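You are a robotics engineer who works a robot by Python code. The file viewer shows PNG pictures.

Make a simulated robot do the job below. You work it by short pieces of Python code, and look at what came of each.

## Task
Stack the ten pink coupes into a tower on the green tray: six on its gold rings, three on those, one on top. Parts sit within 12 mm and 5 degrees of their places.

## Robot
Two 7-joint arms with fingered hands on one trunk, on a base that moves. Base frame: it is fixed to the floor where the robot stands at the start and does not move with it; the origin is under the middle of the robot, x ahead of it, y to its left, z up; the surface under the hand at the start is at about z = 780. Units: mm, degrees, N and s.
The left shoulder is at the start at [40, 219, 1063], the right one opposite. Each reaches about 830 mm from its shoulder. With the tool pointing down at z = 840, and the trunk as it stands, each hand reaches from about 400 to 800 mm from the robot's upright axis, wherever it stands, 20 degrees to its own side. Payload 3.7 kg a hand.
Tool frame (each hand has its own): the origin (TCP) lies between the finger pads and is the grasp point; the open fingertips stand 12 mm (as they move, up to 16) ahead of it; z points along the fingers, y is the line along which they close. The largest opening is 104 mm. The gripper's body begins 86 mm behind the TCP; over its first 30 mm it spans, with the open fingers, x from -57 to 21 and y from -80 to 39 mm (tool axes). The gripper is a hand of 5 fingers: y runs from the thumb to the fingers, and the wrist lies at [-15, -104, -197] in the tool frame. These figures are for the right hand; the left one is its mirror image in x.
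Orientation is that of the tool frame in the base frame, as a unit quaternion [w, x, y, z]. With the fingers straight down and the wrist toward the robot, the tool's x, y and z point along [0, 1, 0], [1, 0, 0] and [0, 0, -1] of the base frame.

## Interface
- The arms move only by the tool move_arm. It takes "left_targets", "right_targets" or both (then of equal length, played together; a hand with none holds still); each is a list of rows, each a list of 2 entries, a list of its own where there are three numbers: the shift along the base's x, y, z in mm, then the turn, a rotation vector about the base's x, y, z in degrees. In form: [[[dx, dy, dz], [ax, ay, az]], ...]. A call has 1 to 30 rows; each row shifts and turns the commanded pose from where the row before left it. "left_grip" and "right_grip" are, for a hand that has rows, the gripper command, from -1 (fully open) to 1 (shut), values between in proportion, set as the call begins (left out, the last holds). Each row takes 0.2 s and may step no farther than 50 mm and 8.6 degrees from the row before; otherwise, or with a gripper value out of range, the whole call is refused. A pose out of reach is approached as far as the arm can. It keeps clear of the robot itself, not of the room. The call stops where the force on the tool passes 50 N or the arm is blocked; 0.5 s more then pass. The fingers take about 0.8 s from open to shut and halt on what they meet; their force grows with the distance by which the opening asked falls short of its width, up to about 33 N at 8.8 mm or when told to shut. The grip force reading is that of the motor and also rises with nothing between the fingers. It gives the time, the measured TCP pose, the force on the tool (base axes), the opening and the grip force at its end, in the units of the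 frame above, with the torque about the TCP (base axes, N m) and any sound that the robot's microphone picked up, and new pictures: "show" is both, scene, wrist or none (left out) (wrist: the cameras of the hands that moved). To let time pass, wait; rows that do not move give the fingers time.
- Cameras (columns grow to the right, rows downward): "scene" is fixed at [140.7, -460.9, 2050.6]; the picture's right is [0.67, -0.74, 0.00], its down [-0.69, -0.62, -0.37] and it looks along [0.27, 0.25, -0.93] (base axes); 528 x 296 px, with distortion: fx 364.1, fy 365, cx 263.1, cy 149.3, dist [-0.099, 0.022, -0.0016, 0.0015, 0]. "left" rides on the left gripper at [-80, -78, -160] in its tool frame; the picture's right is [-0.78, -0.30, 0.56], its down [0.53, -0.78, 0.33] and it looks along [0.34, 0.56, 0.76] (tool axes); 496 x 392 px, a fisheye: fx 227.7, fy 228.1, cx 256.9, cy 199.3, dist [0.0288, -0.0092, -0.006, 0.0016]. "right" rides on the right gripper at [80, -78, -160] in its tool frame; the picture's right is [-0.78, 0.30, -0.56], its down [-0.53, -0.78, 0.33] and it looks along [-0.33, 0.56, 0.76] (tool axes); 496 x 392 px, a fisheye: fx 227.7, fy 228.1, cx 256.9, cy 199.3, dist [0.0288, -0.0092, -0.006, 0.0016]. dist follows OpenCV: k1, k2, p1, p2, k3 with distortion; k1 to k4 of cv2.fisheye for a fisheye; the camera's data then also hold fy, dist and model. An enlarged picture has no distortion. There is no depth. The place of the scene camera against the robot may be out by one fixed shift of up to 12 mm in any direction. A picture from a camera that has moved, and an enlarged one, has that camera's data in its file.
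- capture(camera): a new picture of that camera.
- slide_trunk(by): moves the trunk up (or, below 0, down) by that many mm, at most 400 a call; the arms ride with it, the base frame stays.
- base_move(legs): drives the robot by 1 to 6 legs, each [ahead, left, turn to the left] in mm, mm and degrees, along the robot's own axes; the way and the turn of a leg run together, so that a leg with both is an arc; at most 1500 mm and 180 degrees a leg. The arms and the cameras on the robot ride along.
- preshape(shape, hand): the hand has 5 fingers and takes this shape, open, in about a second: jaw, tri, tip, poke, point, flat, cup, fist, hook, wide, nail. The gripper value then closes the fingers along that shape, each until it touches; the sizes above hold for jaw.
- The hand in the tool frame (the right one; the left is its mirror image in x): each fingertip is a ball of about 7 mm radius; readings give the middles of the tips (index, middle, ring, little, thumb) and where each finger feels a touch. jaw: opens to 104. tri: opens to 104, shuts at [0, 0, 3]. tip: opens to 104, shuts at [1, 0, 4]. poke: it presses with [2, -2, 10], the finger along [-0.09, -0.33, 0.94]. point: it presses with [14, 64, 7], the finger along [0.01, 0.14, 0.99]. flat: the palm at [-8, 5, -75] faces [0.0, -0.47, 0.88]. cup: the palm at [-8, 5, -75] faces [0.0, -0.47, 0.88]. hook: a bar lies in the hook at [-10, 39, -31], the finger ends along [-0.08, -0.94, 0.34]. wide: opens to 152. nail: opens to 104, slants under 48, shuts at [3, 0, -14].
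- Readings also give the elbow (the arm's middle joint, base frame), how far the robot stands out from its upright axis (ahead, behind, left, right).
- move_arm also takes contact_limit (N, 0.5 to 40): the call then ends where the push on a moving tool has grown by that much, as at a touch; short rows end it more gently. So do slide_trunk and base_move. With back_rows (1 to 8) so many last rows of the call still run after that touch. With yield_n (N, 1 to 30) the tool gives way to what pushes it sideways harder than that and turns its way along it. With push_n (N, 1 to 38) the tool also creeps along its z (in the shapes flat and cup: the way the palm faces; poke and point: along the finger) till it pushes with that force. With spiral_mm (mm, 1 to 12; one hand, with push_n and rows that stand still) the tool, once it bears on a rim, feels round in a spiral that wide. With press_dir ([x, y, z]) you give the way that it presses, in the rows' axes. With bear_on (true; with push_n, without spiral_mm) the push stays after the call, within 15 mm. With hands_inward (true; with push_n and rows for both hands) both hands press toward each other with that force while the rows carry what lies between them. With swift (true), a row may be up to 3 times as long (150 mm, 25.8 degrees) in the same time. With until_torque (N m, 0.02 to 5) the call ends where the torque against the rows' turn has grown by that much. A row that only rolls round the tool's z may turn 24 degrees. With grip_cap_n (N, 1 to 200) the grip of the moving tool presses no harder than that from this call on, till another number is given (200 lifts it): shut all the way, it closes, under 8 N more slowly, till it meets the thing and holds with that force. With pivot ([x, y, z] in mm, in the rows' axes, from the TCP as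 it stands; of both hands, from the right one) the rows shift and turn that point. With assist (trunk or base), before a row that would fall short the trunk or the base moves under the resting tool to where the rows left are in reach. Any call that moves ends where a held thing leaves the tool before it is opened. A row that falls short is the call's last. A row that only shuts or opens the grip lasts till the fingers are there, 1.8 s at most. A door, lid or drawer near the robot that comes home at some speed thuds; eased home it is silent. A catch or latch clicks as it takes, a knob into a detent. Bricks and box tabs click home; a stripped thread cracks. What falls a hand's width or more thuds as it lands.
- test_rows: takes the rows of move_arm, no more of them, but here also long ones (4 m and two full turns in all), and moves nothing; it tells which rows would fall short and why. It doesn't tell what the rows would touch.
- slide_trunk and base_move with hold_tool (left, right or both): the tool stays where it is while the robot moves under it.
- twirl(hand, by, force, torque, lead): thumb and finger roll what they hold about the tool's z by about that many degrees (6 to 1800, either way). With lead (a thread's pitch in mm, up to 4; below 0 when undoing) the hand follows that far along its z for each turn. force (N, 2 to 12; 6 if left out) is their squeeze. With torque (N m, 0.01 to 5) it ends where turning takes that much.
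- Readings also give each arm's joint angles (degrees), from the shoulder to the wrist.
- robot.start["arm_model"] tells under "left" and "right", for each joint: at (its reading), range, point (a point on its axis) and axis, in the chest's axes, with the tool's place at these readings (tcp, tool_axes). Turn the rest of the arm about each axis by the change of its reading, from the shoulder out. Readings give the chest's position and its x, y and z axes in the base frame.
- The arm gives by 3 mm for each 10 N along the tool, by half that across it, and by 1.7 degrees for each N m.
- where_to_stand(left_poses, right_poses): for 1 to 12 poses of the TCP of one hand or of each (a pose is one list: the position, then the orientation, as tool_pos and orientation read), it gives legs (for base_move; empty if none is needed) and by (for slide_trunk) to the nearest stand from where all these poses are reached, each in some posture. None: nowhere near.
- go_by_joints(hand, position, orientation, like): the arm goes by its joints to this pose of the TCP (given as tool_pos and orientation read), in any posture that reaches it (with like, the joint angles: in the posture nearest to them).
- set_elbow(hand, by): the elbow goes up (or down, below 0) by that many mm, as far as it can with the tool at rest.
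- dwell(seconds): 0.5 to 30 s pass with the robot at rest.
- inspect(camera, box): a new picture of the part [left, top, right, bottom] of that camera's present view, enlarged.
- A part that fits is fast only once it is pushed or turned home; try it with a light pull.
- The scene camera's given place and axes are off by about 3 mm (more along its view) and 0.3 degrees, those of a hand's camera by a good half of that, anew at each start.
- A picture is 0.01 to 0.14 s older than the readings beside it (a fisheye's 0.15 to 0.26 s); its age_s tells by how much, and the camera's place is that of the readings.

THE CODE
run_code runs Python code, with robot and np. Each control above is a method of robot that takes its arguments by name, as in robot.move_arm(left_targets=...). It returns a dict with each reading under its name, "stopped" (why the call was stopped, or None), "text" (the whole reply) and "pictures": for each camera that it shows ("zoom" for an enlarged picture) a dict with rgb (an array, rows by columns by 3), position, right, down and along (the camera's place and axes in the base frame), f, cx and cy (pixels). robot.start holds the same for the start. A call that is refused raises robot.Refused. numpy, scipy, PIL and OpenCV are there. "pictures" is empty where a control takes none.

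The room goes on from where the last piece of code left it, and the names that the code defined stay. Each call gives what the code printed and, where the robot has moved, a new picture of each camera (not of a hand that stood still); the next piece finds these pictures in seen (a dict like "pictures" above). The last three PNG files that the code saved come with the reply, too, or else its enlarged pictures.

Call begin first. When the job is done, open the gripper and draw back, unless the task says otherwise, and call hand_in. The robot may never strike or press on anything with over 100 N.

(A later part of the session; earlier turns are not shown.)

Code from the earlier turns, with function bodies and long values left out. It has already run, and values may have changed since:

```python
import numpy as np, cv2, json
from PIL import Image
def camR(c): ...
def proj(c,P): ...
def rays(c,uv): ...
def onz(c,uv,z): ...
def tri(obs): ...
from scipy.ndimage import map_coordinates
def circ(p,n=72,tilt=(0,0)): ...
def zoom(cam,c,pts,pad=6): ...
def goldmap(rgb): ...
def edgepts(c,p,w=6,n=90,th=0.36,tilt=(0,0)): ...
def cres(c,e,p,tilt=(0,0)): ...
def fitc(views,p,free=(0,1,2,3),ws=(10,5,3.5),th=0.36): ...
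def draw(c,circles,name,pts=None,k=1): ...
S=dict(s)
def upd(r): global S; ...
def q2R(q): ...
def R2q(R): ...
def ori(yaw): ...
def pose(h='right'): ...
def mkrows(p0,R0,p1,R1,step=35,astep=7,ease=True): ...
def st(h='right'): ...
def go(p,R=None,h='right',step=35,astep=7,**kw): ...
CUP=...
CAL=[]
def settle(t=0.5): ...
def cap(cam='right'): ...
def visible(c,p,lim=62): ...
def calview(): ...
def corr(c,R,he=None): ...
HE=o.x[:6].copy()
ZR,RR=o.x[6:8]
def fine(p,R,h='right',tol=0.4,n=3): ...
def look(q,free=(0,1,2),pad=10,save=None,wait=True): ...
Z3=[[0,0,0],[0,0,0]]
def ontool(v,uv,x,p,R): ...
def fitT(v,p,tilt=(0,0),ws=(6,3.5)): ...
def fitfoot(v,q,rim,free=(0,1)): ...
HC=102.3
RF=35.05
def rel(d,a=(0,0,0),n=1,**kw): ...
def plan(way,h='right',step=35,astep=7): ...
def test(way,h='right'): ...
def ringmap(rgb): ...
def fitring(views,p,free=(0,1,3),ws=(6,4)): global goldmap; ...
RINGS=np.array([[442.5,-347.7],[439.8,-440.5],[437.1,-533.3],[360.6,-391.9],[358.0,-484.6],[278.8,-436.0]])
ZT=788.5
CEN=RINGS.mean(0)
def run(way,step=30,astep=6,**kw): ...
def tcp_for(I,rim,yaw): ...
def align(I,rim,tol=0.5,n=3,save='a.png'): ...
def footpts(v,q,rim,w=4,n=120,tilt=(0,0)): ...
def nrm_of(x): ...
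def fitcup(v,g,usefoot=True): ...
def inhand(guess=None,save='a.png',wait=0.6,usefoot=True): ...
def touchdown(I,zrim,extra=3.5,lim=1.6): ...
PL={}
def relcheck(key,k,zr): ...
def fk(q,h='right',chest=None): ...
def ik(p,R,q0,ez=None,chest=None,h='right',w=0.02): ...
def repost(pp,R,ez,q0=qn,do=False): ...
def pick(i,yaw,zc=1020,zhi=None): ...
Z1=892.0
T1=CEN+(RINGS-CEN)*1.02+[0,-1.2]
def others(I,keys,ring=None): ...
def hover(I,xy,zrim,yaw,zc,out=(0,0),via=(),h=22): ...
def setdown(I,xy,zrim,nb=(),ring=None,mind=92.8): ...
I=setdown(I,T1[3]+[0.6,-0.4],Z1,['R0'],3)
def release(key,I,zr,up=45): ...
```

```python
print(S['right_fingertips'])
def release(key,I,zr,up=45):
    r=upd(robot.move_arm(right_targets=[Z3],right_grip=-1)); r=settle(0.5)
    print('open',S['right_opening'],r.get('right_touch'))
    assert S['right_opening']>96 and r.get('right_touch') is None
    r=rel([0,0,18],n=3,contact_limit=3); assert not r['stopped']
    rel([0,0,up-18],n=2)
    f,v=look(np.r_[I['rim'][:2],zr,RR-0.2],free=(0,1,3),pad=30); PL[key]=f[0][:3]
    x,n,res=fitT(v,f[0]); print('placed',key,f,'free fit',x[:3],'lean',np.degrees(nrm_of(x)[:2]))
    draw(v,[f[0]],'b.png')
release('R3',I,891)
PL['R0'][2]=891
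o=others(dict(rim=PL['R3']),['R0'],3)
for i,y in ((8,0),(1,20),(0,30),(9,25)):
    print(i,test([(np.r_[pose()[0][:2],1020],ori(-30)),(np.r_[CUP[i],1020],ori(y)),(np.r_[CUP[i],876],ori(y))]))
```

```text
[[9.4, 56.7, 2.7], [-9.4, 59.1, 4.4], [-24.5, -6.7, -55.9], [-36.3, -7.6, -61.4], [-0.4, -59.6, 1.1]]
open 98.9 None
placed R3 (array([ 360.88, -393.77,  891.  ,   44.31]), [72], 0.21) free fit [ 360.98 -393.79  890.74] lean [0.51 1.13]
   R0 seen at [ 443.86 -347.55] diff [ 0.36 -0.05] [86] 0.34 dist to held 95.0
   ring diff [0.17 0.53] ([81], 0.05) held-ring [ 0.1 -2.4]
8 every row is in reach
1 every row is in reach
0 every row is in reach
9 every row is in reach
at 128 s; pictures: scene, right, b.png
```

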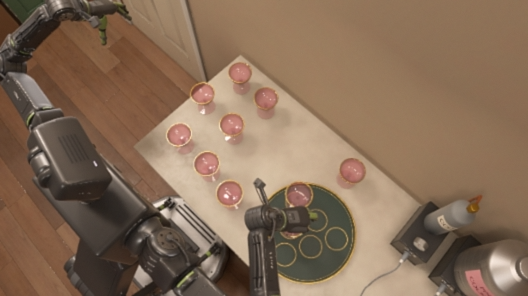

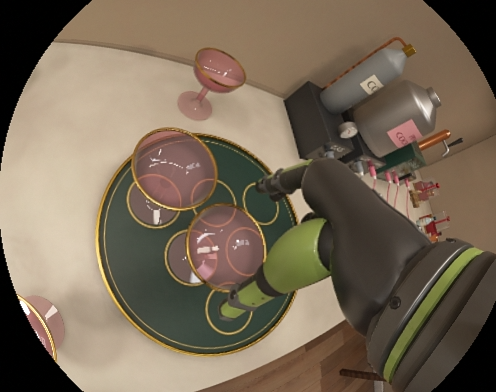

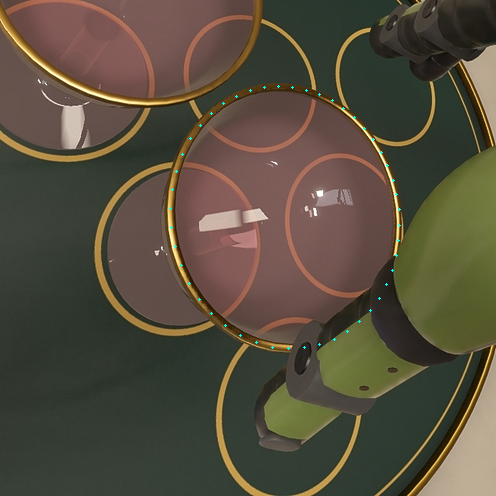

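```python
from scipy.optimize import minimize
PL['R3'][:2]=[360.7,-394.0]; PL['R0'][:2]=[443.6,-347.7]; Z1=891.
def target(ideal,keys,dmin=94.0):
    o=minimize(lambda x:np.sum((x-ideal)**2),np.array(ideal,float),constraints=[dict(type='ineq',fun=(lambda x,k=k:np.linalg.norm(x-PL[k][:2])-dmin)) for k in keys]); print('target',o.x,'off',o.x-ideal); return o.x
def pick(i,yaw,zc=1020,zhi=None,dep=10.0,pre=()):
    R=ori(yaw); xy=np.array(CUP[i]); off=R.apply([0,1.5,0])[:2]
    way=list(pre)+[(np.r_[xy-off,zc if zhi is None else zhi],R),(np.r_[xy-off,ZR+24],R)]
    t=test(way+[(np.r_[xy-off,ZR-dep],R)]); print(t); assert t.startswith('every')
    run(way,step=35)
    f,v=look(np.r_[xy,ZR,RR],free=(0,1,3),save='c.png'); print('cup',i,f); assert f[2]<0.3 and abs(f[0][3]-RR)<0.8 and np.linalg.norm(f[0][:2]-xy)<14
    CUP[i]=f[0][:2].tolist()
    p,R0=pose(); d=np.r_[f[0][:2]-off-p[:2],0]; rel(d,(R*R0.inv()).as_rotvec(degrees=True),n=2)
    r=rel([0,0,ZR-dep-p[2]],n=7,contact_limit=2.5); assert not r['stopped']
    return grasp(i,zc,dep)
def grasp(i,zc,dep=10.0):
    f,v=look(np.r_[CUP[i],ZR,RR],free=(0,1,2)); p,R0=pose(); o=R0.inv().apply(f[0][:3]-p); print('cup in tool',o)
    w=np.array([0,1.5,-dep])
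    if abs(o[0])>2 or abs(o[1]-1.5)>2 or abs(o[2]+dep)>2:
        assert np.abs(o-w).max()<6
        rel(R0.apply(o-w)*0.8,n=2)
    r=upd(robot.move_arm(right_targets=[Z3],right_grip=1,grip_cap_n=7)); r=settle(0.5); print('open',S['right_opening'],S['right_gripper_force'],r.get('right_touch'))
    assert 70<S['right_opening']<90
    rel([0,0,25],n=4); I=inhand([0,1.5,-dep]); st()
    assert -16<I['rimT'][2]<-5 and np.linalg.norm(I['lean'])<4
    p,R0=pose(); run([(np.r_[p[:2],zc],R0)],step=28)
    return I
I=pick(8,10,pre=[(np.r_[pose()[0][:2],1020],ori(-30))])
tg=target(RINGS[1],['R0','R3'])
I=hover(I,tg,Z1,28,1020,out=(2,-3.5)); others(I,['R0','R3'],1)
```

```text
every row is in reach
cup 8 (array([ 631.14, -426.55,  884.62,   44.26]), [63], 0.04)
cup in tool [  0.33   0.81 -10.64]
open 92.1 7.5 [[6.2, 42.3, -10.4], [-8.1, 40.2, 3.0], None, None, [0.7, -43.9, -10.2]]
Traceback (most recent call last):
  File "code34", line 28, in <module>
    I=pick(8,10,pre=[(np.r_[pose()[0][:2],1020],ori(-30))])
  File "code34", line 15, in pick
    return grasp(i,zc,dep)
  File "code34", line 23, in grasp
    assert 70<S['right_opening']<90
           ^^^^^^^^^^^^^^^^^^^^^^^^
AssertionError
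at 138 s; pictures: scene, right, c.png
```

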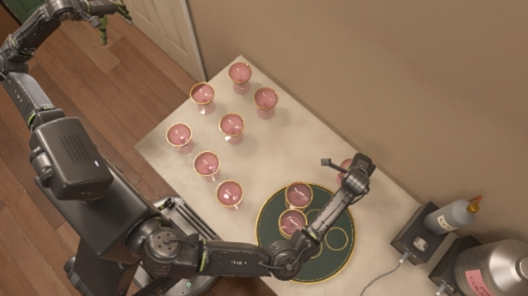

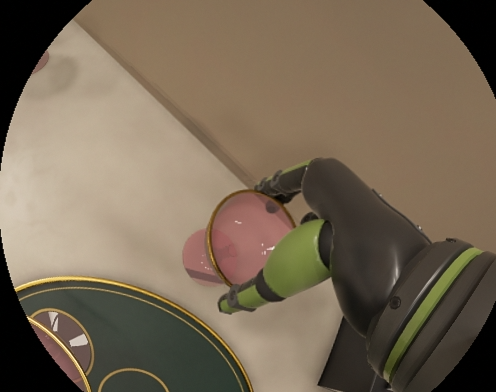

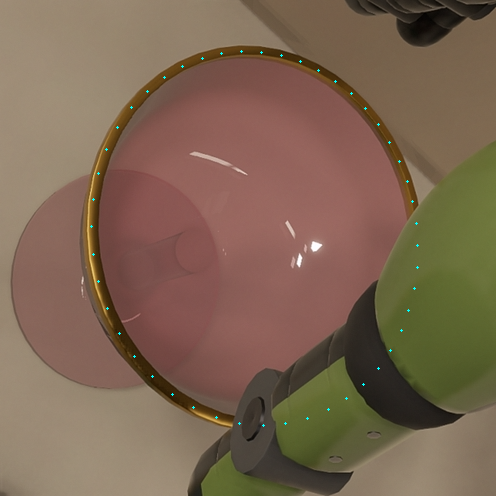

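```python
print(S['right_fingertips']); a=robot.inspect(camera='right',box=[170,165,320,325])['pictures']['zoom']['rgb']
upd(robot.move_arm(right_targets=[Z3],right_grip=-1)); rel([0,0,3.2],n=2)
f,v=look(np.r_[CUP[8],ZR,RR],free=(0,1,2)); p,R0=pose(); print('cup in tool',R0.inv().apply(f[0][:3]-p),f)
r=upd(robot.move_arm(right_targets=[Z3],right_grip=1,grip_cap_n=7)); r=settle(0.5); print('open',S['right_opening'],S['right_gripper_force'],r.get('right_touch'),S['right_fingertips'])
b=robot.inspect(camera='right',box=[170,165,320,325])['pictures']['zoom']['rgb']
Image.fromarray(np.hstack([a,b])).save('a.png')
```

```text
[[8.6, 53.5, 3.5], [-9.1, 45.4, 4.0], [-24.9, -7.1, -57.0], [-36.5, -7.9, -64.1], [1.2, -52.7, 4.1]]
cup in tool [-0.4  -0.04 -6.45] (array([ 629.63, -426.83,  885.45,   44.17]), [55], 0.06)
open 92.4 6.9 [None, [-8.2, 42.0, 2.7], None, None, [-0.4, -43.9, -5.3]] [[8.5, 53.0, 4.8], [-9.5, 47.4, 4.3], [-25.0, -6.0, -56.0], [-36.5, -8.3, -62.8], [-0.5, -53.2, 3.2]]
at 146 s; pictures: scene, right, a.png
```

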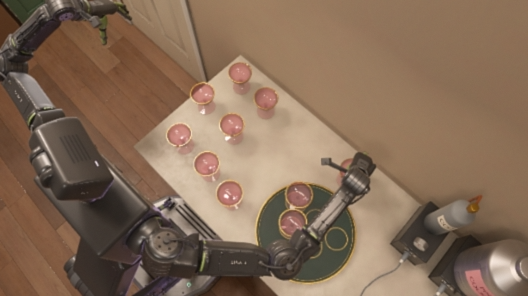

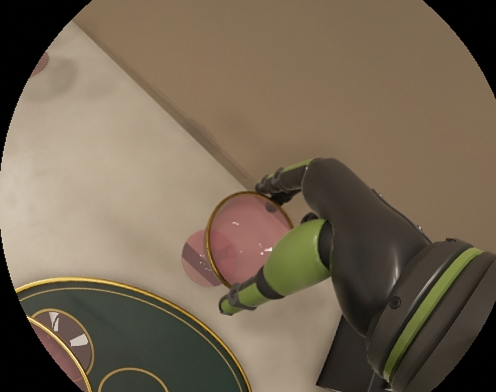

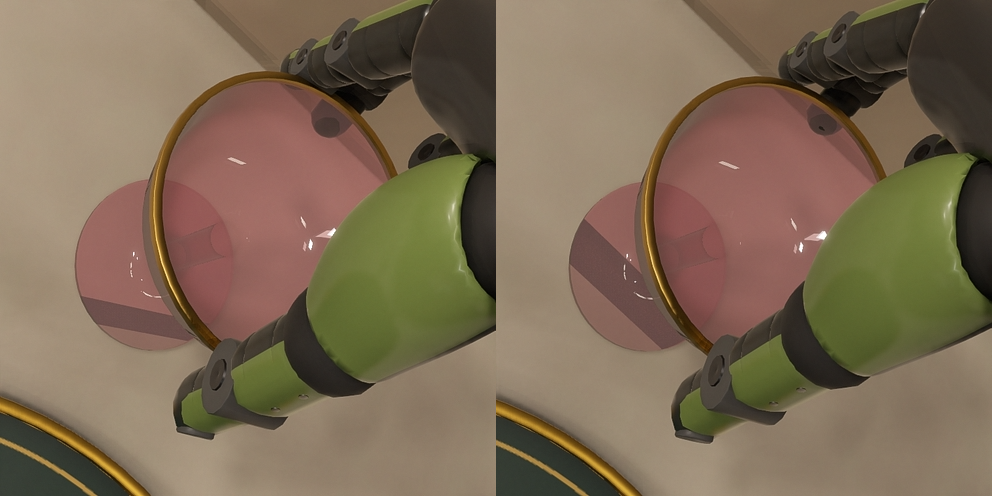

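```python
upd(robot.move_arm(right_targets=[Z3],right_grip=-1)); rel([0,0,40],n=4)
ims=[]
for g in (-1,-0.88,-0.8,-0.72,-0.64,-0.56,-0.48,-0.3):
    upd(robot.move_arm(right_targets=[Z3],right_grip=g)); r=settle(0.5); t=S['right_fingertips']; print(g,S['right_opening'],t[0],t[1],t[4])
    im=robot.inspect(camera='right',box=[200,160,320,325])['pictures']['zoom']['rgb'][:,60:440].copy(); cv2.putText(im,str(g),(10,30),0,1,(255,255,0),2); ims.append(im)
upd(robot.move_arm(right_targets=[Z3],right_grip=-1))
Image.fromarray(np.vstack([np.hstack(ims[:4]),np.hstack(ims[4:])])).save('a.png')
```

```text
-1 103.6 [9.0, 58.9, 3.0] [-8.4, 58.6, 3.8] [0.8, -59.0, 1.8]
-0.88 94.7 [8.0, 50.9, 5.0] [-8.4, 55.6, 4.0] [0.0, -56.3, 2.3]
-0.8 96.4 [8.1, 46.0, 6.1] [-9.1, 54.1, 4.3] [-0.6, -53.9, 2.4]
-0.72 93.5 [8.4, 48.0, 5.9] [-9.4, 51.9, 3.4] [0.5, -52.7, 3.1]
-0.64 86.1 [9.3, 49.7, 4.0] [-8.7, 49.4, 3.7] [0.4, -51.4, 3.1]
-0.56 83.2 [9.0, 47.2, 4.0] [-9.0, 47.0, 3.7] [-0.3, -48.3, 3.1]
-0.48 79.4 [8.6, 44.7, 4.4] [-8.4, 45.5, 3.8] [-0.1, -46.3, 2.4]
-0.3 70.0 [9.2, 40.8, 4.7] [-8.8, 41.3, 4.7] [-0.3, -42.4, 2.9]
at 165 s; pictures: scene, right, a.png
```

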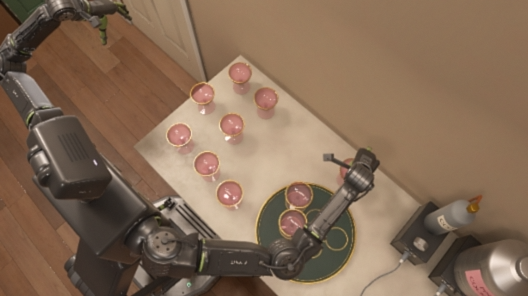

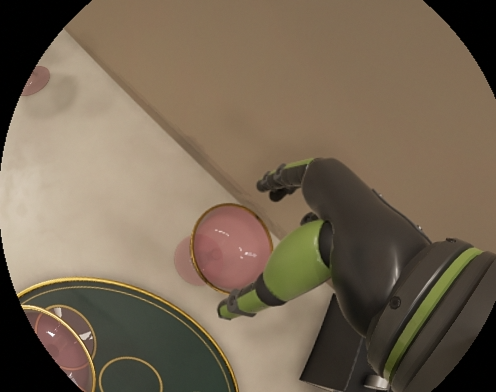

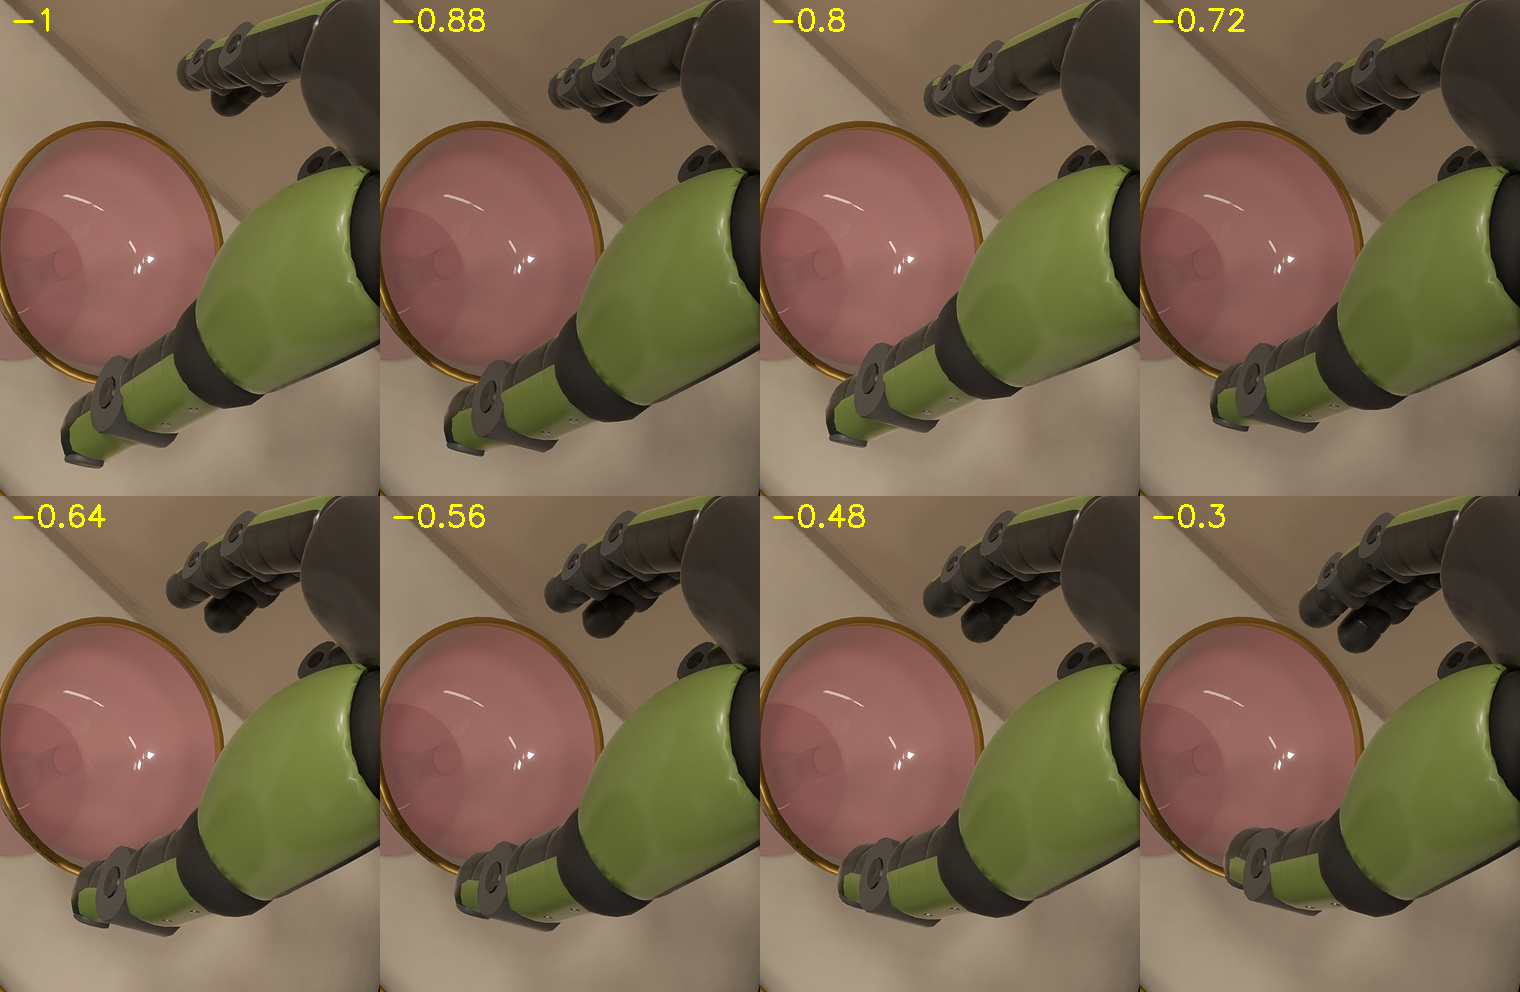

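```python
def descend(i,yaw,dep=8.0,oy=2.0):
    R=ori(yaw); xy=np.array(CUP[i]); off=R.apply([0,oy,0])[:2]
    f,v=look(np.r_[xy,ZR,RR],free=(0,1,3),save='c.png'); print('cup',i,f); assert f[2]<0.3 and abs(f[0][3]-RR)<0.8 and np.linalg.norm(f[0][:2]-xy)<14
    CUP[i]=f[0][:2].tolist()
    p,R0=pose(); d=np.r_[f[0][:2]-off-p[:2],0]; rel(d,(R*R0.inv()).as_rotvec(degrees=True),n=2)
    r=rel([0,0,ZR-dep-p[2]],n=8,contact_limit=2.5); assert not r['stopped']
    f,v=look(np.r_[CUP[i],ZR,RR],free=(0,1,2)); o=incam(f[0][:3],v); print('cup in tool',o,'(by TCP reading',pose()[1].inv().apply(f[0][:3]-pose()[0]),')')
    w=np.array([0,oy,-dep])
    if np.abs(o-w).max()>1.3:
        assert np.abs(o-w).max()<6
        rel(pose()[1].apply(o-w),n=2)
c=cap(); p,R=pose()
CAMT=np.array([80,-78,-160.]); print(R.inv().apply(c['position']-p))
CAMR=np.mean([camR(k['v'])@k['R'].as_matrix() for k in CAL],0); U,_,Vt=np.linalg.svd(CAMR); CAMR=U@Vt
print(np.mean([k['R'].inv().apply(k['v']['position']-k['p']) for k in CAL],0),np.std([k['R'].inv().apply(k['v']['position']-k['p']) for k in CAL],0))
def incam(P,v):
    R=pose()[1]; return R.inv().apply(P-v['position'])+CAMT+HE[:3]
def close(cap_n=11):
    r=upd(robot.move_arm(right_targets=[Z3],right_grip=1,grip_cap_n=cap_n)); r=settle(0.5); t=S['right_fingertips']
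    print('open',S['right_opening'],S['right_gripper_force'],r.get('right_touch'),t[0],t[1],t[4],r['right_mean force'])
descend(8,10); close()
f,v=look(np.r_[CUP[8],ZR,RR],free=(0,1,2),pad=30,save='a.png'); print(f,incam(f[0][:3],v))
```

```text
[  79.66  -78.82 -160.91]
[  80.32  -77.15 -160.64] [0.77 0.3  0.64]
cup 8 (array([ 630.64, -428.06,  884.62,   44.43]), [66], 0.04)
cup in tool [-0.08  2.63 -6.87] (by TCP reading [ 0.95  2.66 -6.88] )
open 85.5 10.7 [[7.6, 45.2, -7.2], [-8.4, 42.8, 3.2], None, None, [-0.2, -43.3, -8.4]] [8.6, 49.6, 5.8] [-8.5, 47.7, 4.4] [0.3, -48.0, 5.0] [-0.01, 0.07, -0.19]
(array([ 629.08, -429.14,  883.53,   44.17]), [55], 0.11) [-0.54  0.93 -6.88]
at 175 s; pictures: scene, right, c.png, a.png
```

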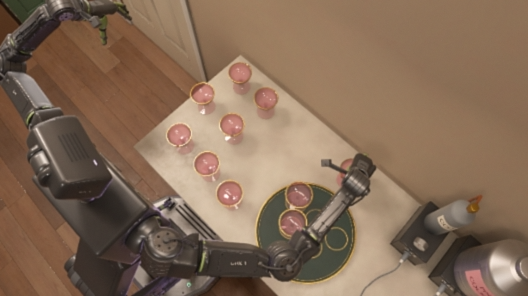

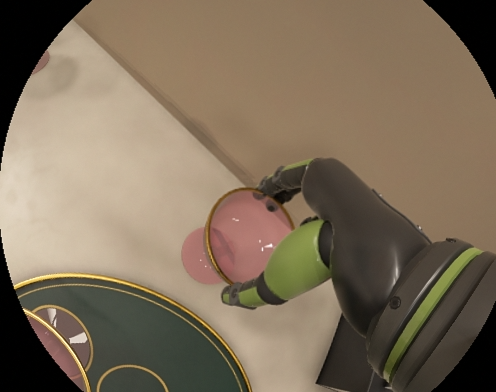

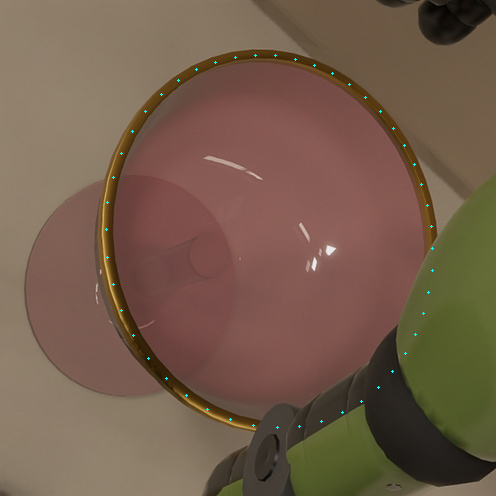

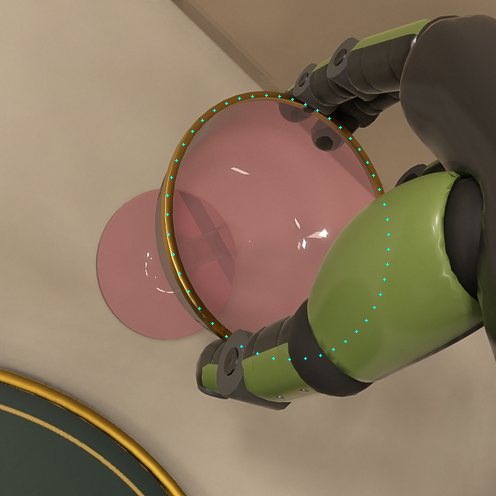

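```python
def inhand(guess=None,save='a.png',wait=0.5,usefoot=True):
    if wait: settle(wait)
    p,R=pose(); c=cap()
    g=p+R.apply([0,2,-8] if guess is None else guess)
    v=corr(zoom('right',c,np.r_[circ(np.r_[g,RR+12]),circ(np.r_[g-[0,0,HC],RF+22])],pad=2),R)
    x,xr,n,res,nf,rf=fitcup(v,g,usefoot); nrm=nrm_of(x); rim=x[:3]
    out=dict(rim=rim,n=nrm,v=v,rimT=incam(rim,v),nT=R.inv().apply(nrm),p=p,R=R,lean=np.degrees(nrm[:2]),leanf=None)
    print(' rim',rim,'inT',out['rimT'],'lean',out['lean'],'(rim only',np.degrees(nrm_of(xr)[:2]),')',n,res,nf,rf,'Fm',S['right_mean force'],'open',S['right_opening'])
    if save: draw(v,[np.r_[rim,RR],np.r_[rim-HC*nrm,RF]],save)
    return out
def lift(zc=1020):
    assert 70<S['right_opening']<88.5
    rel([0,0,22],n=4); I=inhand([0,1.5,-8]); settle(1.0); I=inhand(I['rimT'],wait=0)
    assert -14<I['rimT'][2]<-5 and np.linalg.norm(I['lean'])<4
    p,R0=pose(); run([(np.r_[p[:2],zc],R0)],step=28); return I
I=lift()
tg=target(RINGS[1],['R0','R3'])
I=hover(I,tg,Z1,28,1020,out=(2,-3.5)); others(I,['R0','R3'],1)
```

```text
rim [ 631.13 -428.79  906.36] inT [-0.3   1.25 -7.75] lean [ 0.55 -1.22] (rim only [ 0.39 -1.09] ) 109 0.07 59 0.12 Fm [0.36, -0.09, -0.99] open 84.9
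 rim [ 630.72 -428.78  906.65] inT [-0.39  1.23 -7.74] lean [ 0.56 -1.11] (rim only [ 0.5  -0.96] ) 109 0.06 59 0.12 Fm [-0.08, -0.05, -1.3] open 85.0
target [ 441.71 -441.68] off [ 1.91 -1.18]
every row is in reach
 rim [ 444.03 -444.9  1022.77] inT [-1.04  3.07 -3.11] lean [-2.94  1.34] (rim only [-2.94  1.34] ) 110 0.15 0 None Fm [-0.08, 0.21, -1.4] open 84.3
right t 183.7 p [ 441.4 -447.   910.3] rpy [-1.24 -0.61 28.1 ] F [0.0, -0.2, -1.6] T [0.0, -0.01, -0.03] open 84.3 gf 11.3 J [33.0, 89.3, -39.1, 99.4, 101.7, -48.5, -24.1] el [62.0, -534.5, 1136.6]
 rim [ 442.54 -445.37  919.7 ] inT [ 0.16 -0.12 -8.4 ] lean [-0.67  0.41] (rim only [-2.37  1.63] ) 106 0.15 47 0.12 Fm [0.02, 0.13, -1.69] open 84.3
   R0 seen at [ 444.74 -347.15] diff [1.14 0.55] [86] 0.55 dist to held 98.2
   R3 seen at [ 362.36 -392.91] diff [1.66 1.09] [88] 0.31 dist to held 95.8
   ring diff [0.65 0.04] ([72], 0.04) held-ring [ 2.09 -4.91]
at 184 s; pictures: scene, right, a.png
```

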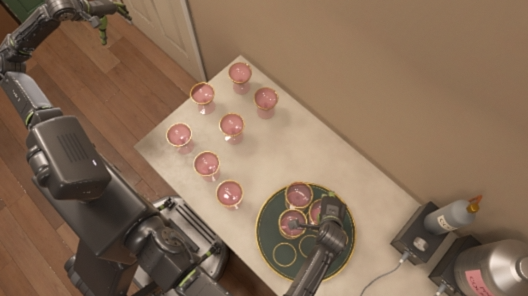

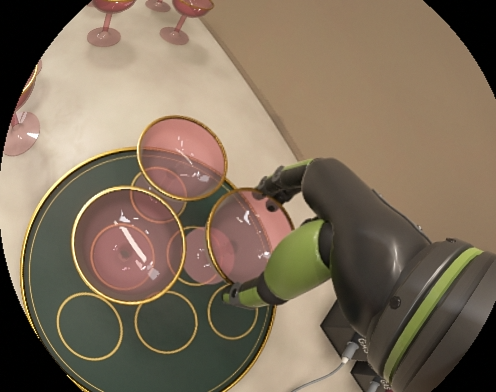

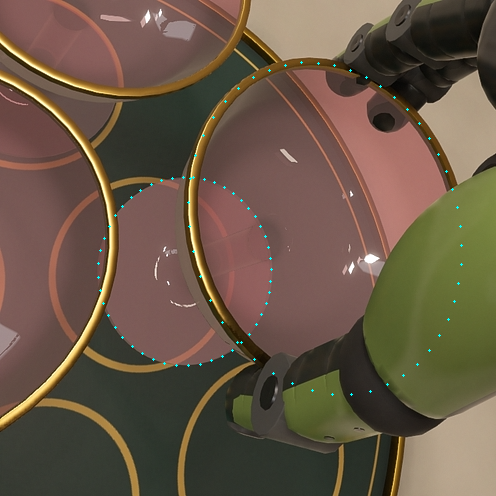

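```python
edgepts_old=edgepts
def edgepts(c,p,w=6,n=90,th=0.36,tilt=(0,0)):
    if goldmap is ringmap: return edgepts_old(c,p,w,n,th,tilt)
    f=c['rgb'].astype(float); G=(f[...,1]-f[...,2])/(f.sum(2)+30)*3; G[f[...,0]<f[...,1]*1.02]=0
    P=circ(p,n,tilt); uv=proj(c,P); tg=np.roll(uv,-1,0)-np.roll(uv,1,0)
    nm=np.c_[tg[:,1],-tg[:,0]]; nm/=np.linalg.norm(nm,axis=1)[:,None]; H,W=G.shape; out=[]; wd=[]
    Rm=camR(c)
    for q,m,a in zip(uv,nm,P):
        d=a-c['position']; e=np.cross(d,np.cross(m[0]*Rm[0]+m[1]*Rm[1],d)); e/=np.linalg.norm(e)
        sc=abs((proj(c,a+e)[0]-q)@m)
        t=np.arange(-(w+1.5),w+1.51,0.1); L=q+(t*sc)[:,None]*m
        if L.min()<0 or L[:,0].max()>W-1 or L[:,1].max()>H-1: continue
        g=map_coordinates(G,[L[:,1],L[:,0]],order=1); idx=np.where(g>0.36)[0]
        if len(idx)<4: continue
        runs=np.split(idx,np.where(np.diff(idx)>13)[0]+1); best=None
        for r_ in runs:
            if r_[0]==0 or r_[-1]==len(t)-1: continue
            ww=t[r_[-1]]-t[r_[0]]; mid=(t[r_[-1]]+t[r_[0]])/2
            if 1.9<ww<4.6 and (best is None or abs(mid)<abs(best[0])): best=(mid,ww)
        if best: out.append(q+best[0]*sc*m); wd.append(best[1])
    out=np.array(out).reshape(-1,2); wd=np.array(wd); edgepts.wd=wd
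    return out[np.abs(wd-np.median(wd))<0.55] if len(wd) else out
for k in CAL[:8]:
    v=corr(k['v'],k['R']); print(k['i'],fitc([v],np.r_[CUP[k['i']],ZR,RR],free=(0,1,3)),np.median(edgepts.wd))
I=inhand(I['rimT']); print(np.percentile(edgepts.wd,[10,50,90])); o=others(I,['R0','R3'],1)
c=cap(); R=pose()[1]
for k in ('R0','R3'):
    v=corr(zoom('right',c,circ(np.r_[PL[k],RR+8]),pad=2),R); print(k,fitc([v],np.r_[PL[k],RR],free=(0,1,2)),fitc([v],np.r_[PL[k],RR],free=(0,1,3)))
```

```text
0 (array([654.62, 122.59, 884.62,  44.03]), [88], 0.09) 3.099999999999989
1 (array([638.9 , -23.29, 884.62,  43.87]), [85], 0.05) 2.8999999999999897
6 (array([ 503.07, -187.38,  884.62,   43.93]), [86], 0.05) 2.5999999999999908
0 (array([654.86, 123.96, 884.62,  44.19]), [77], 0.11) 2.9999999999999893
1 (array([639.11, -22.75, 884.62,  44.11]), [82], 0.06) 2.84999999999999
6 (array([ 502.56, -187.6 ,  884.62,   44.13]), [78], 0.05) 2.6999999999999904
0 (array([655.19, 124.82, 884.62,  44.22]), [60], 0.06) 2.6999999999999904
2 (array([479.15,  -3.95, 884.62,  44.15]), [80], 0.06) 3.099999999999989
 rim [ 443.65 -445.48  919.32] inT [-0.44  0.8  -7.8 ] lean [-0.06  0.34] (rim only [-0.37  0.62] ) 95 0.03 49 0.12 Fm [0.24, -0.06, -1.78] open 84.3
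[2.4 2.7 3.1]
   R0 seen at [ 445.14 -346.71] diff [1.54 0.99] [81] 0.24 dist to held 98.8
   R3 seen at [ 361.32 -392.38] diff [0.62 1.62] [70] 0.35 dist to held 98.0
   ring diff [0.63 0.14] ([74], 0.04) held-ring [ 3.23 -5.12]
R0 (array([ 445.2 , -346.74,  891.09,   44.17]), [81], 0.06) (array([ 445.26, -346.7 ,  891.  ,   44.19]), [81], 0.05)
R3 (array([ 361.45, -392.34,  891.41,   44.17]), [71], 0.06) (array([ 361.51, -392.31,  891.  ,   44.27]), [71], 0.06)
at 185 s; pictures: scene, a.png
```

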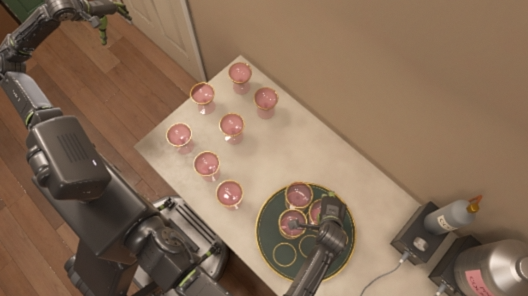

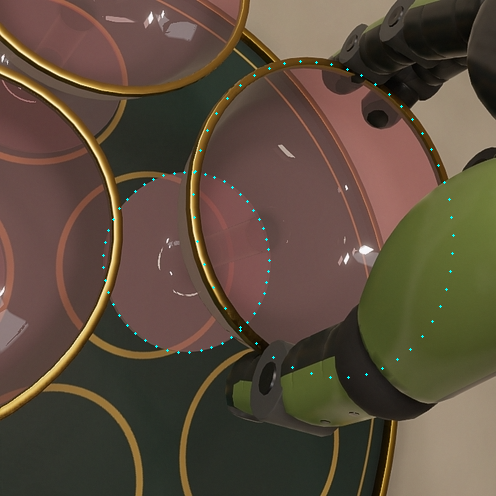

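```python
Z1=891.1; OFF=np.zeros(2)
def others(I,keys,ring=None,update=False):
    global OFF
    c=cap(); p,R=pose(); out={}
    if ring is not None:
        ds=[]
        for k in np.atleast_1d(ring):
            try: v=corr(zoom('right',c,circ(np.r_[RINGS[k],ZT,46]),pad=2),R); b=fitring([v],np.r_[RINGS[k],ZT,37.65],free=(0,1),ws=(5,3))
            except Exception: continue
            if b[0] is not None and b[1][0]>30 and b[2]<0.2: ds.append(b[0][:2]-RINGS[k])
        if ds: OFF=np.mean(ds,0)
        print('   ring diffs',np.array(ds).round(1).tolist())
    for k in keys:
        g=PL[k]
        try:
            v=corr(zoom('right',c,circ(np.r_[g,RR+8]),pad=2),R); f=fitc([v],np.r_[g[:2]+OFF,g[2],RR],free=(0,1),ws=(4,2.5))
        except Exception as e: print(k,'unseen'); continue
        if f[0] is None or f[1][0]<22: print(k,'unseen'); continue
        out[k]=f[0][:3]; print('  ',k,'seen at',f[0][:2],'diff',f[0][:2]-g[:2]-OFF,f[1],f[2],'dist to held',np.linalg.norm(f[0][:2]-I['rim'][:2]).round(1))
        if update and f[2]<0.3: PL[k]=np.r_[f[0][:2]-OFF,g[2]]
    return out
def setdown(I,xy,zrim,nb=(),ring=None,mind=92.6):
    I=align(I,np.r_[xy,zrim+12],tol=1.0,n=1)
    if np.linalg.norm(I['lean'])>0.7 or np.linalg.norm(I['rim'][:2]-xy)>1.0 or I['rim'][2]>zrim+15: I=align(I,np.r_[xy,zrim+10],tol=0.9,n=2)
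    o=others(I,nb,ring)
    for k,g in o.items(): assert np.linalg.norm(g[:2]-I['rim'][:2])>mind,(k,'too near')
    assert np.linalg.norm(I['lean'])<1.3 and np.linalg.norm(I['rim'][:2]-xy)<2
    dz=I['rim'][2]-zrim-4
    if dz>1.5: rel([0,0,-dz],n=int(np.ceil(dz/3))); I['rim']=I['rim']-[0,0,dz]
    touchdown(I,zrim,extra=3.5)
    I=inhand(I['rimT'],wait=0,usefoot=False)
    return I
def down_ok(I,zrim):
    F=S['right_mean force'][2]; ok=abs(I['rim'][2]-zrim)<2.2 and F>-0.7 and np.linalg.norm(I['lean'])<2.0
    print('down ok?',ok,round(I['rim'][2]-zrim,1),F); return ok
def release(key,I,zr,up=45,ring=None,nb=()):
    r=upd(robot.move_arm(right_targets=[Z3],right_grip=-1)); r=settle(0.5)
    print('open',S['right_opening'],r.get('right_touch'))
    assert S['right_opening']>96 and r.get('right_touch') is None
    r=rel([0,0,18],n=3,contact_limit=3); assert not r['stopped']
    rel([0,0,up-18],n=2)
    f,v=look(np.r_[I['rim'][:2],zr,RR],free=(0,1,2),pad=30)
    x,n,res=fitT(v,f[0]); print('placed',key,f,'lean',np.degrees(nrm_of(x)[:2]))
    f2=fitc([v],np.r_[f[0][:2],zr,RR],free=(0,1))
    draw(v,[f[0]],'b.png'); others(dict(rim=f2[0][:3]),nb,ring); PL[key]=np.r_[f2[0][:2]-OFF,zr]; print('PL',key,PL[key])
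PL['R0'][2]=PL['R3'][2]=Z1
others(I,['R0','R3'],[1,4,5],update=True)
tg=target(RINGS[1],['R0','R3'])
I=setdown(I,tg+OFF,Z1,['R0','R3'],[1,4,5])
if down_ok(I,Z1): release('R1',I,Z1,ring=[4,5],nb=['R0','R3'])
```

```text
ring diffs [[0.6, 0.1], [0.4, 0.2], [0.6, 0.6]]
   R0 seen at [ 445.19 -346.74] diff [1.04 0.65] [81] 0.06 dist to held 98.8
   R3 seen at [ 361.46 -392.32] diff [0.21 1.36] [71] 0.1 dist to held 97.9
target [ 441.27 -441.39] off [ 1.47 -0.89]
 rim [ 443.62 -445.62  919.37] inT [-0.46  0.76 -7.84] lean [-0.07  0.36] (rim only [-0.5   0.62] ) 96 0.04 48 0.11 Fm [0.27, 0.23, -1.19] open 84.3
 rim [ 441.63 -441.05  902.16] inT [ 0.12  1.12 -7.69] lean [ 0.32 -0.29] (rim only [-0.05 -0.22] ) 94 0.04 52 0.12 Fm [-0.23, -0.25, -1.41] open 84.4
   ring diffs [[-0.6, 0.7], [-0.3, 0.8], [0.1, 0.8]]
   R0 seen at [ 443.68 -346.98] diff [-0.7 -0.7] [82] 0.24 dist to held 94.1
   R3 seen at [ 360.69 -392.3 ] diff [ 0.04 -0.43] [70] 0.28 dist to held 94.5
STOPPED: stopped in row 11 (right hand): the force on the tool changed by as much as was asked; the commanded pose now lies on the row's line, as far along as the tool got
right t 190.7 p [ 439.3 -440.4  884.1] rpy [-0.79 -0.47 28.  ] F [0.1, -0.2, 0.0] T [-0.01, 0.02, 0.0] open 83.9 gf 11.0 J [30.7, 88.3, -40.9, 99.5, 100.7, -44.6, -24.2] el [65.9, -536.6, 1131.6]
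Fm [0.03, -0.34, -0.07] z 884.0
 rim [ 440.99 -440.83  891.23] inT [-0.24  0.99 -7.36] lean [-0.02 -0.  ] (rim only [-0.02 -0.  ] ) 92 0.04 0 None Fm [0.03, -0.34, -0.07] open 83.9
down ok? True 0.1 -0.07
open 99.4 None
placed R1 (array([ 441.63, -440.88,  890.87,   44.17]), [59], 0.01) lean [0.04 0.03]
   ring diffs [[0.1, -0.2], [0.3, 0.2]]
   R0 seen at [ 444.5  -347.34] diff [-0.33 -0.28] [80] 0.07 dist to held 93.6
   R3 seen at [ 361.07 -392.83] diff [-0.03 -0.19] [72] 0.08 dist to held 93.7
PL R1 [ 441.35 -440.87  891.1 ]
at 196 s; pictures: scene, right, a.png, b.png
```

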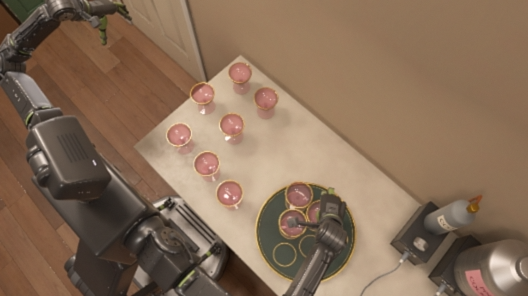

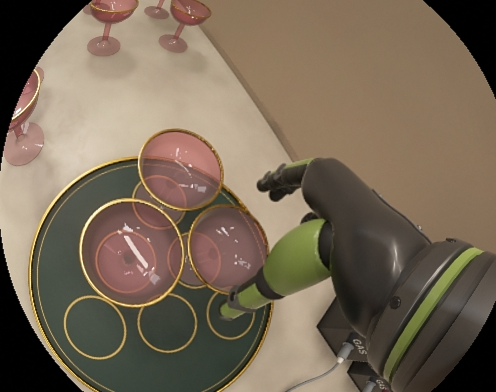

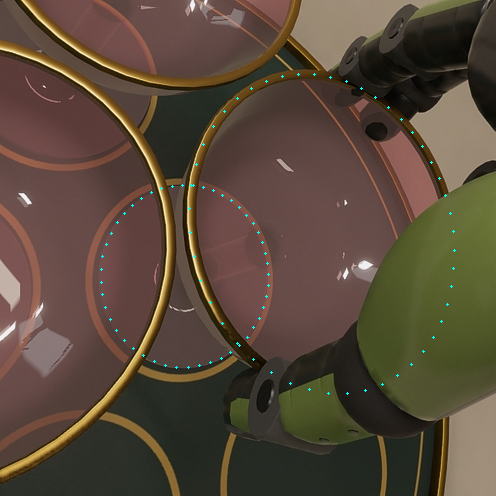

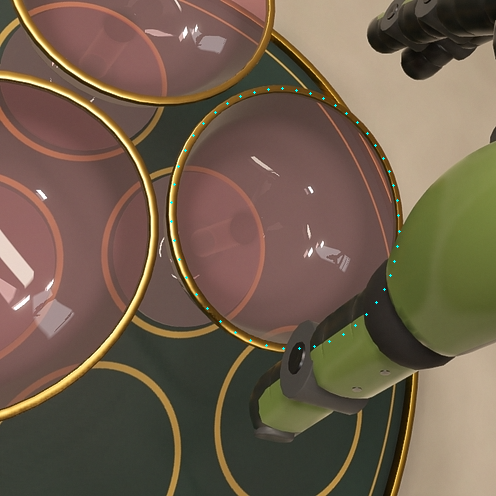

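```python
def pick(i,yaw,zc=1020,pre=(),zhi=None):
    R=ori(yaw); xy=np.array(CUP[i]); off=R.apply([0,2,0])[:2]; p,R0=pose(); zhi=zc if zhi is None else zhi
    way=([(np.r_[p[:2],zhi],R0)] if p[2]<zhi-5 else [])+list(pre)+[(np.r_[xy-off,zhi],R),(np.r_[xy-off,ZR+25],R)]
    t=test(way+[(np.r_[xy-off,ZR-10],R)]); print(t); assert t.startswith('every')
    run(way,step=35); st()
    descend(i,yaw); close()
    return lift(zc)
CUP[1]=[639.0,-22.8]
I=pick(1,20)
tg=target(RINGS[4],['R1','R3'])
print(test([(np.r_[tg,1020],ori(-32)),(np.r_[tg,880],ori(-32))]))
```

```text
every row is in reach
right t 201.5 p [636.6 -20.8 911.1] rpy [ 0.13 -0.19 20.2 ] F [-0.6, -0.5, -0.6] T [-0.01, -0.03, 0.0] open 99.4 gf 0.0 J [68.2, 12.4, -58.1, 70.0, 42.9, -72.4, 27.5] el [338.0, -270.6, 1038.0]
cup 1 (array([638.71, -23.9 , 884.62,  43.9 ]), [61], 0.05)
cup in tool [ 2.51  3.44 -8.26] (by TCP reading [ 3.41  3.1  -7.59] )
open 88.7 11.6 [[8.4, 43.7, -8.4], [-7.1, 41.8, 3.2], None, None, [0.6, -42.2, -8.2]] [8.9, 48.3, 5.1] [-9.1, 47.6, 3.6] [0.2, -51.2, 3.6] [0.12, 0.19, 0.44]
Traceback (most recent call last):
  File "code41", line 10, in <module>
    I=pick(1,20)
  File "code41", line 8, in pick
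    return lift(zc)
  File "code38", line 13, in lift
    assert 70<S['right_opening']<88.5
           ^^^^^^^^^^^^^^^^^^^^^^^^^^
AssertionError
at 208 s; pictures: scene, right, c.png
```

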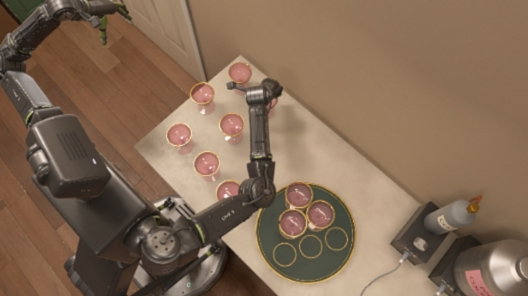

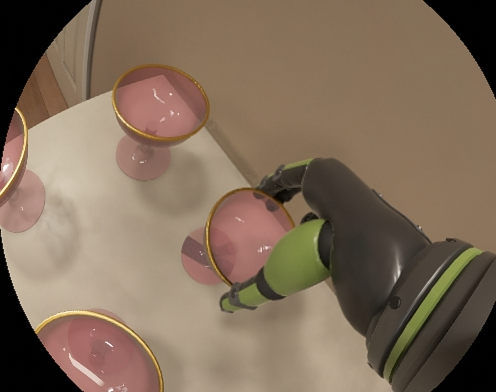

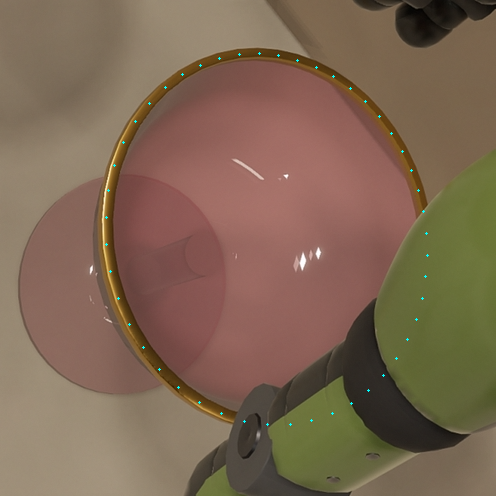

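```python
close(15); close(11)
f,v=look(np.r_[CUP[1],ZR,RR],free=(0,1,2),pad=30,save='a.png'); print(f,incam(f[0][:3],v))
```

```text
open 83.9 15.3 [[9.0, 43.4, -8.9], [-7.9, 41.3, 3.3], None, None, [1.2, -43.9, -11.0]] [8.4, 45.7, 4.8] [-9.1, 45.1, 3.4] [0.0, -49.9, 3.3] [0.17, 0.26, 0.17]
open 86.3 10.8 [[9.5, 43.2, -9.2], [-6.5, 41.2, 2.5], None, None, [0.7, -43.8, -10.4]] [8.1, 47.0, 5.4] [-9.1, 45.1, 3.4] [-1.1, -51.2, 3.6] [-0.11, -0.15, 0.29]
(array([637.53, -23.97, 884.07,  44.17]), [48], 0.02) [ 0.22  0.36 -8.21]
at 211 s; pictures: scene, a.png
```

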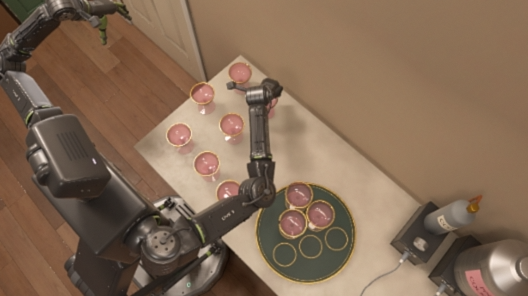

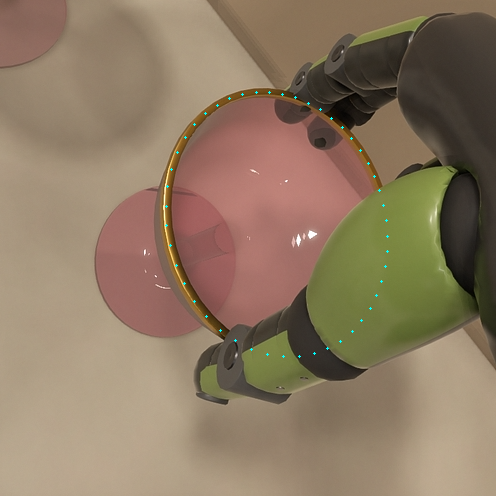

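```python
def lift(zc=1020):
    assert 70<S['right_opening']<89.5
    rel([0,0,15],n=3); I0=inhand([0,1.5,-8]); settle(1.5); I=inhand(I0['rimT'],wait=0)
    assert -14<I['rimT'][2]<-5.5 and np.linalg.norm(I['lean'])<4 and abs(I['rimT'][2]-I0['rimT'][2])<0.6
    p,R0=pose(); run([(np.r_[p[:2],zc],R0)],step=28); return I
I=lift()
tg=target(RINGS[4],['R1','R3'])
I=hover(I,tg,Z1,-32,1020,out=(-2,-3.5)); others(I,['R1','R3','R0'],[4,5])
```

```text
rim [637.34 -23.79 898.53] inT [ 0.92 -0.05 -9.2 ] lean [0.69 0.48] (rim only [0.32 0.56] ) 98 0.04 56 0.12 Fm [-0.16, 0.08, -1.4] open 86.7
 rim [637.67 -23.37 898.81] inT [ 0.93 -0.02 -9.18] lean [0.67 0.49] (rim only [0.39 0.61] ) 92 0.03 56 0.11 Fm [-0.21, -0.01, -1.34] open 86.7
target [ 357.94 -486.59] off [-0.06 -1.99]
every row is in reach
 rim [ 354.54 -489.08 1028.11] inT [ 0.21 -0.37 -8.32] lean [ 0.16 -0.45] (rim only [ 0.16 -0.45] ) 93 0.04 0 None Fm [-0.42, 0.21, -1.41] open 85.9
right t 224.0 p [ 356.6 -492.5  903.7] rpy [  0.23  -0.52 -31.69] F [0.1, 0.0, -1.0] T [-0.02, -0.01, -0.01] open 85.9 gf 10.9 J [41.6, 107.6, -59.8, 124.6, 53.1, -50.5, 72.5] el [-5.4, -526.0, 1205.2]
 rim [ 355.17 -491.51  915.03] inT [ 0.49 -1.2  -9.35] lean [ 0.52 -1.02] (rim only [ 0.32 -0.53] ) 90 0.04 47 0.12 Fm [-0.09, 0.07, -1.45] open 85.9
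   ring diffs [[-1.3, -0.1], [-1.1, 0.0]]
   R1 seen at [ 440.38 -441.34] diff [ 0.26 -0.43] [80] 0.05 dist to held 98.9
   R3 seen at [ 359.87 -393.2 ] diff [ 0.19 -0.52] [79] 0.11 dist to held 98.4
   R0 seen at [ 443.6  -347.45] diff [ 0.19 -0.35] [80] 0.13 dist to held 169.0
at 224 s; pictures: scene, right, a.png
```

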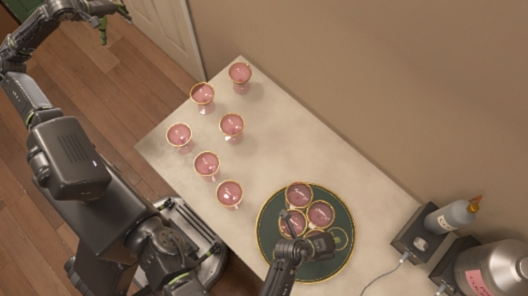

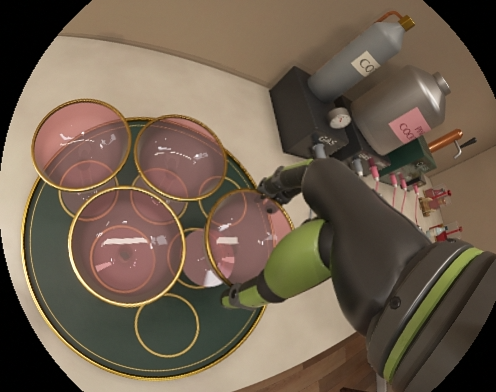

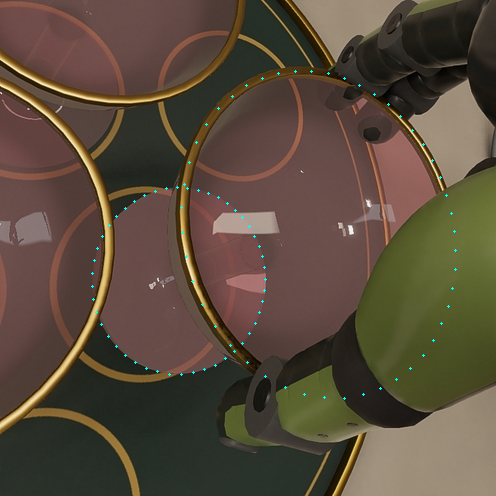

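```python
I=setdown(I,tg+[-0.5,-0.5],Z1,['R1','R3'],[4,5])
if down_ok(I,Z1): release('R4',I,Z1,ring=[5,2],nb=['R1','R3','R0'])
p,R=pose()
for i,y in ((0,30),(9,25),(2,15)):
    print(i,test([(np.r_[p[:2],1020],R),(np.r_[CUP[i],1020],ori(y)),(np.r_[CUP[i],876],ori(y))]))
```

```text
rim [ 355.25 -491.54  915.14] inT [ 0.5  -1.12 -9.35] lean [ 0.54 -1.01] (rim only [ 0.36 -0.53] ) 92 0.03 46 0.13 Fm [0.07, -0.48, -1.5] open 85.9
 rim [ 357.31 -487.94  904.19] inT [ 0.13 -1.02 -9.89] lean [-1.44 -1.84] (rim only [-1.75 -1.39] ) 93 0.04 54 0.12 Fm [0.0, 0.0, -1.32] open 82.4
 rim [ 357.33 -487.78  904.21] inT [ -0.21  -0.91 -10.19] lean [-1.42 -1.89] (rim only [-1.81 -1.4 ] ) 95 0.04 53 0.12 Fm [-0.12, 0.31, -1.26] open 82.4
 rim [ 357.8  -486.81  900.32] inT [  0.04  -0.49 -10.07] lean [0.05 0.09] (rim only [-0.3   0.44] ) 95 0.05 56 0.11 Fm [-0.34, -0.07, -1.56] open 83.3
   ring diffs [[-0.5, 0.9], [-0.1, 1.1]]
   R1 seen at [ 440.71 -440.52] diff [-0.35 -0.61] [70] 0.08 dist to held 95.0
   R3 seen at [ 360.37 -392.46] diff [-0.26 -0.8 ] [77] 0.11 dist to held 94.4
STOPPED: stopped in row 6 (right hand): the force on the tool changed by as much as was asked; the commanded pose now lies on the row's line, as far along as the tool got
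right t 230.7 p [ 359.4 -489.5  882. ] rpy [ -2.74  -1.62 -31.65] F [0.4, -0.4, -0.3] T [-0.03, 0.02, 0.05] open 86.5 gf 11.0 J [40.2, 103.9, -61.5, 125.4, 44.9, -54.0, 77.2] el [9.9, -529.6, 1194.5]
Fm [0.28, 0.09, -0.62] z 881.7
 rim [ 360.12 -487.63  893.13] inT [ 0.84 -0.   -9.41] lean [0.93 1.95] (rim only [0.93 1.95] ) 97 0.02 0 None Fm [0.28, 0.09, -0.62] open 83.3
down ok? False 2.0 -0.62
0 every row is in reach
9 every row is in reach
2 every row is in reach
at 231 s; pictures: scene, right, a.png
```

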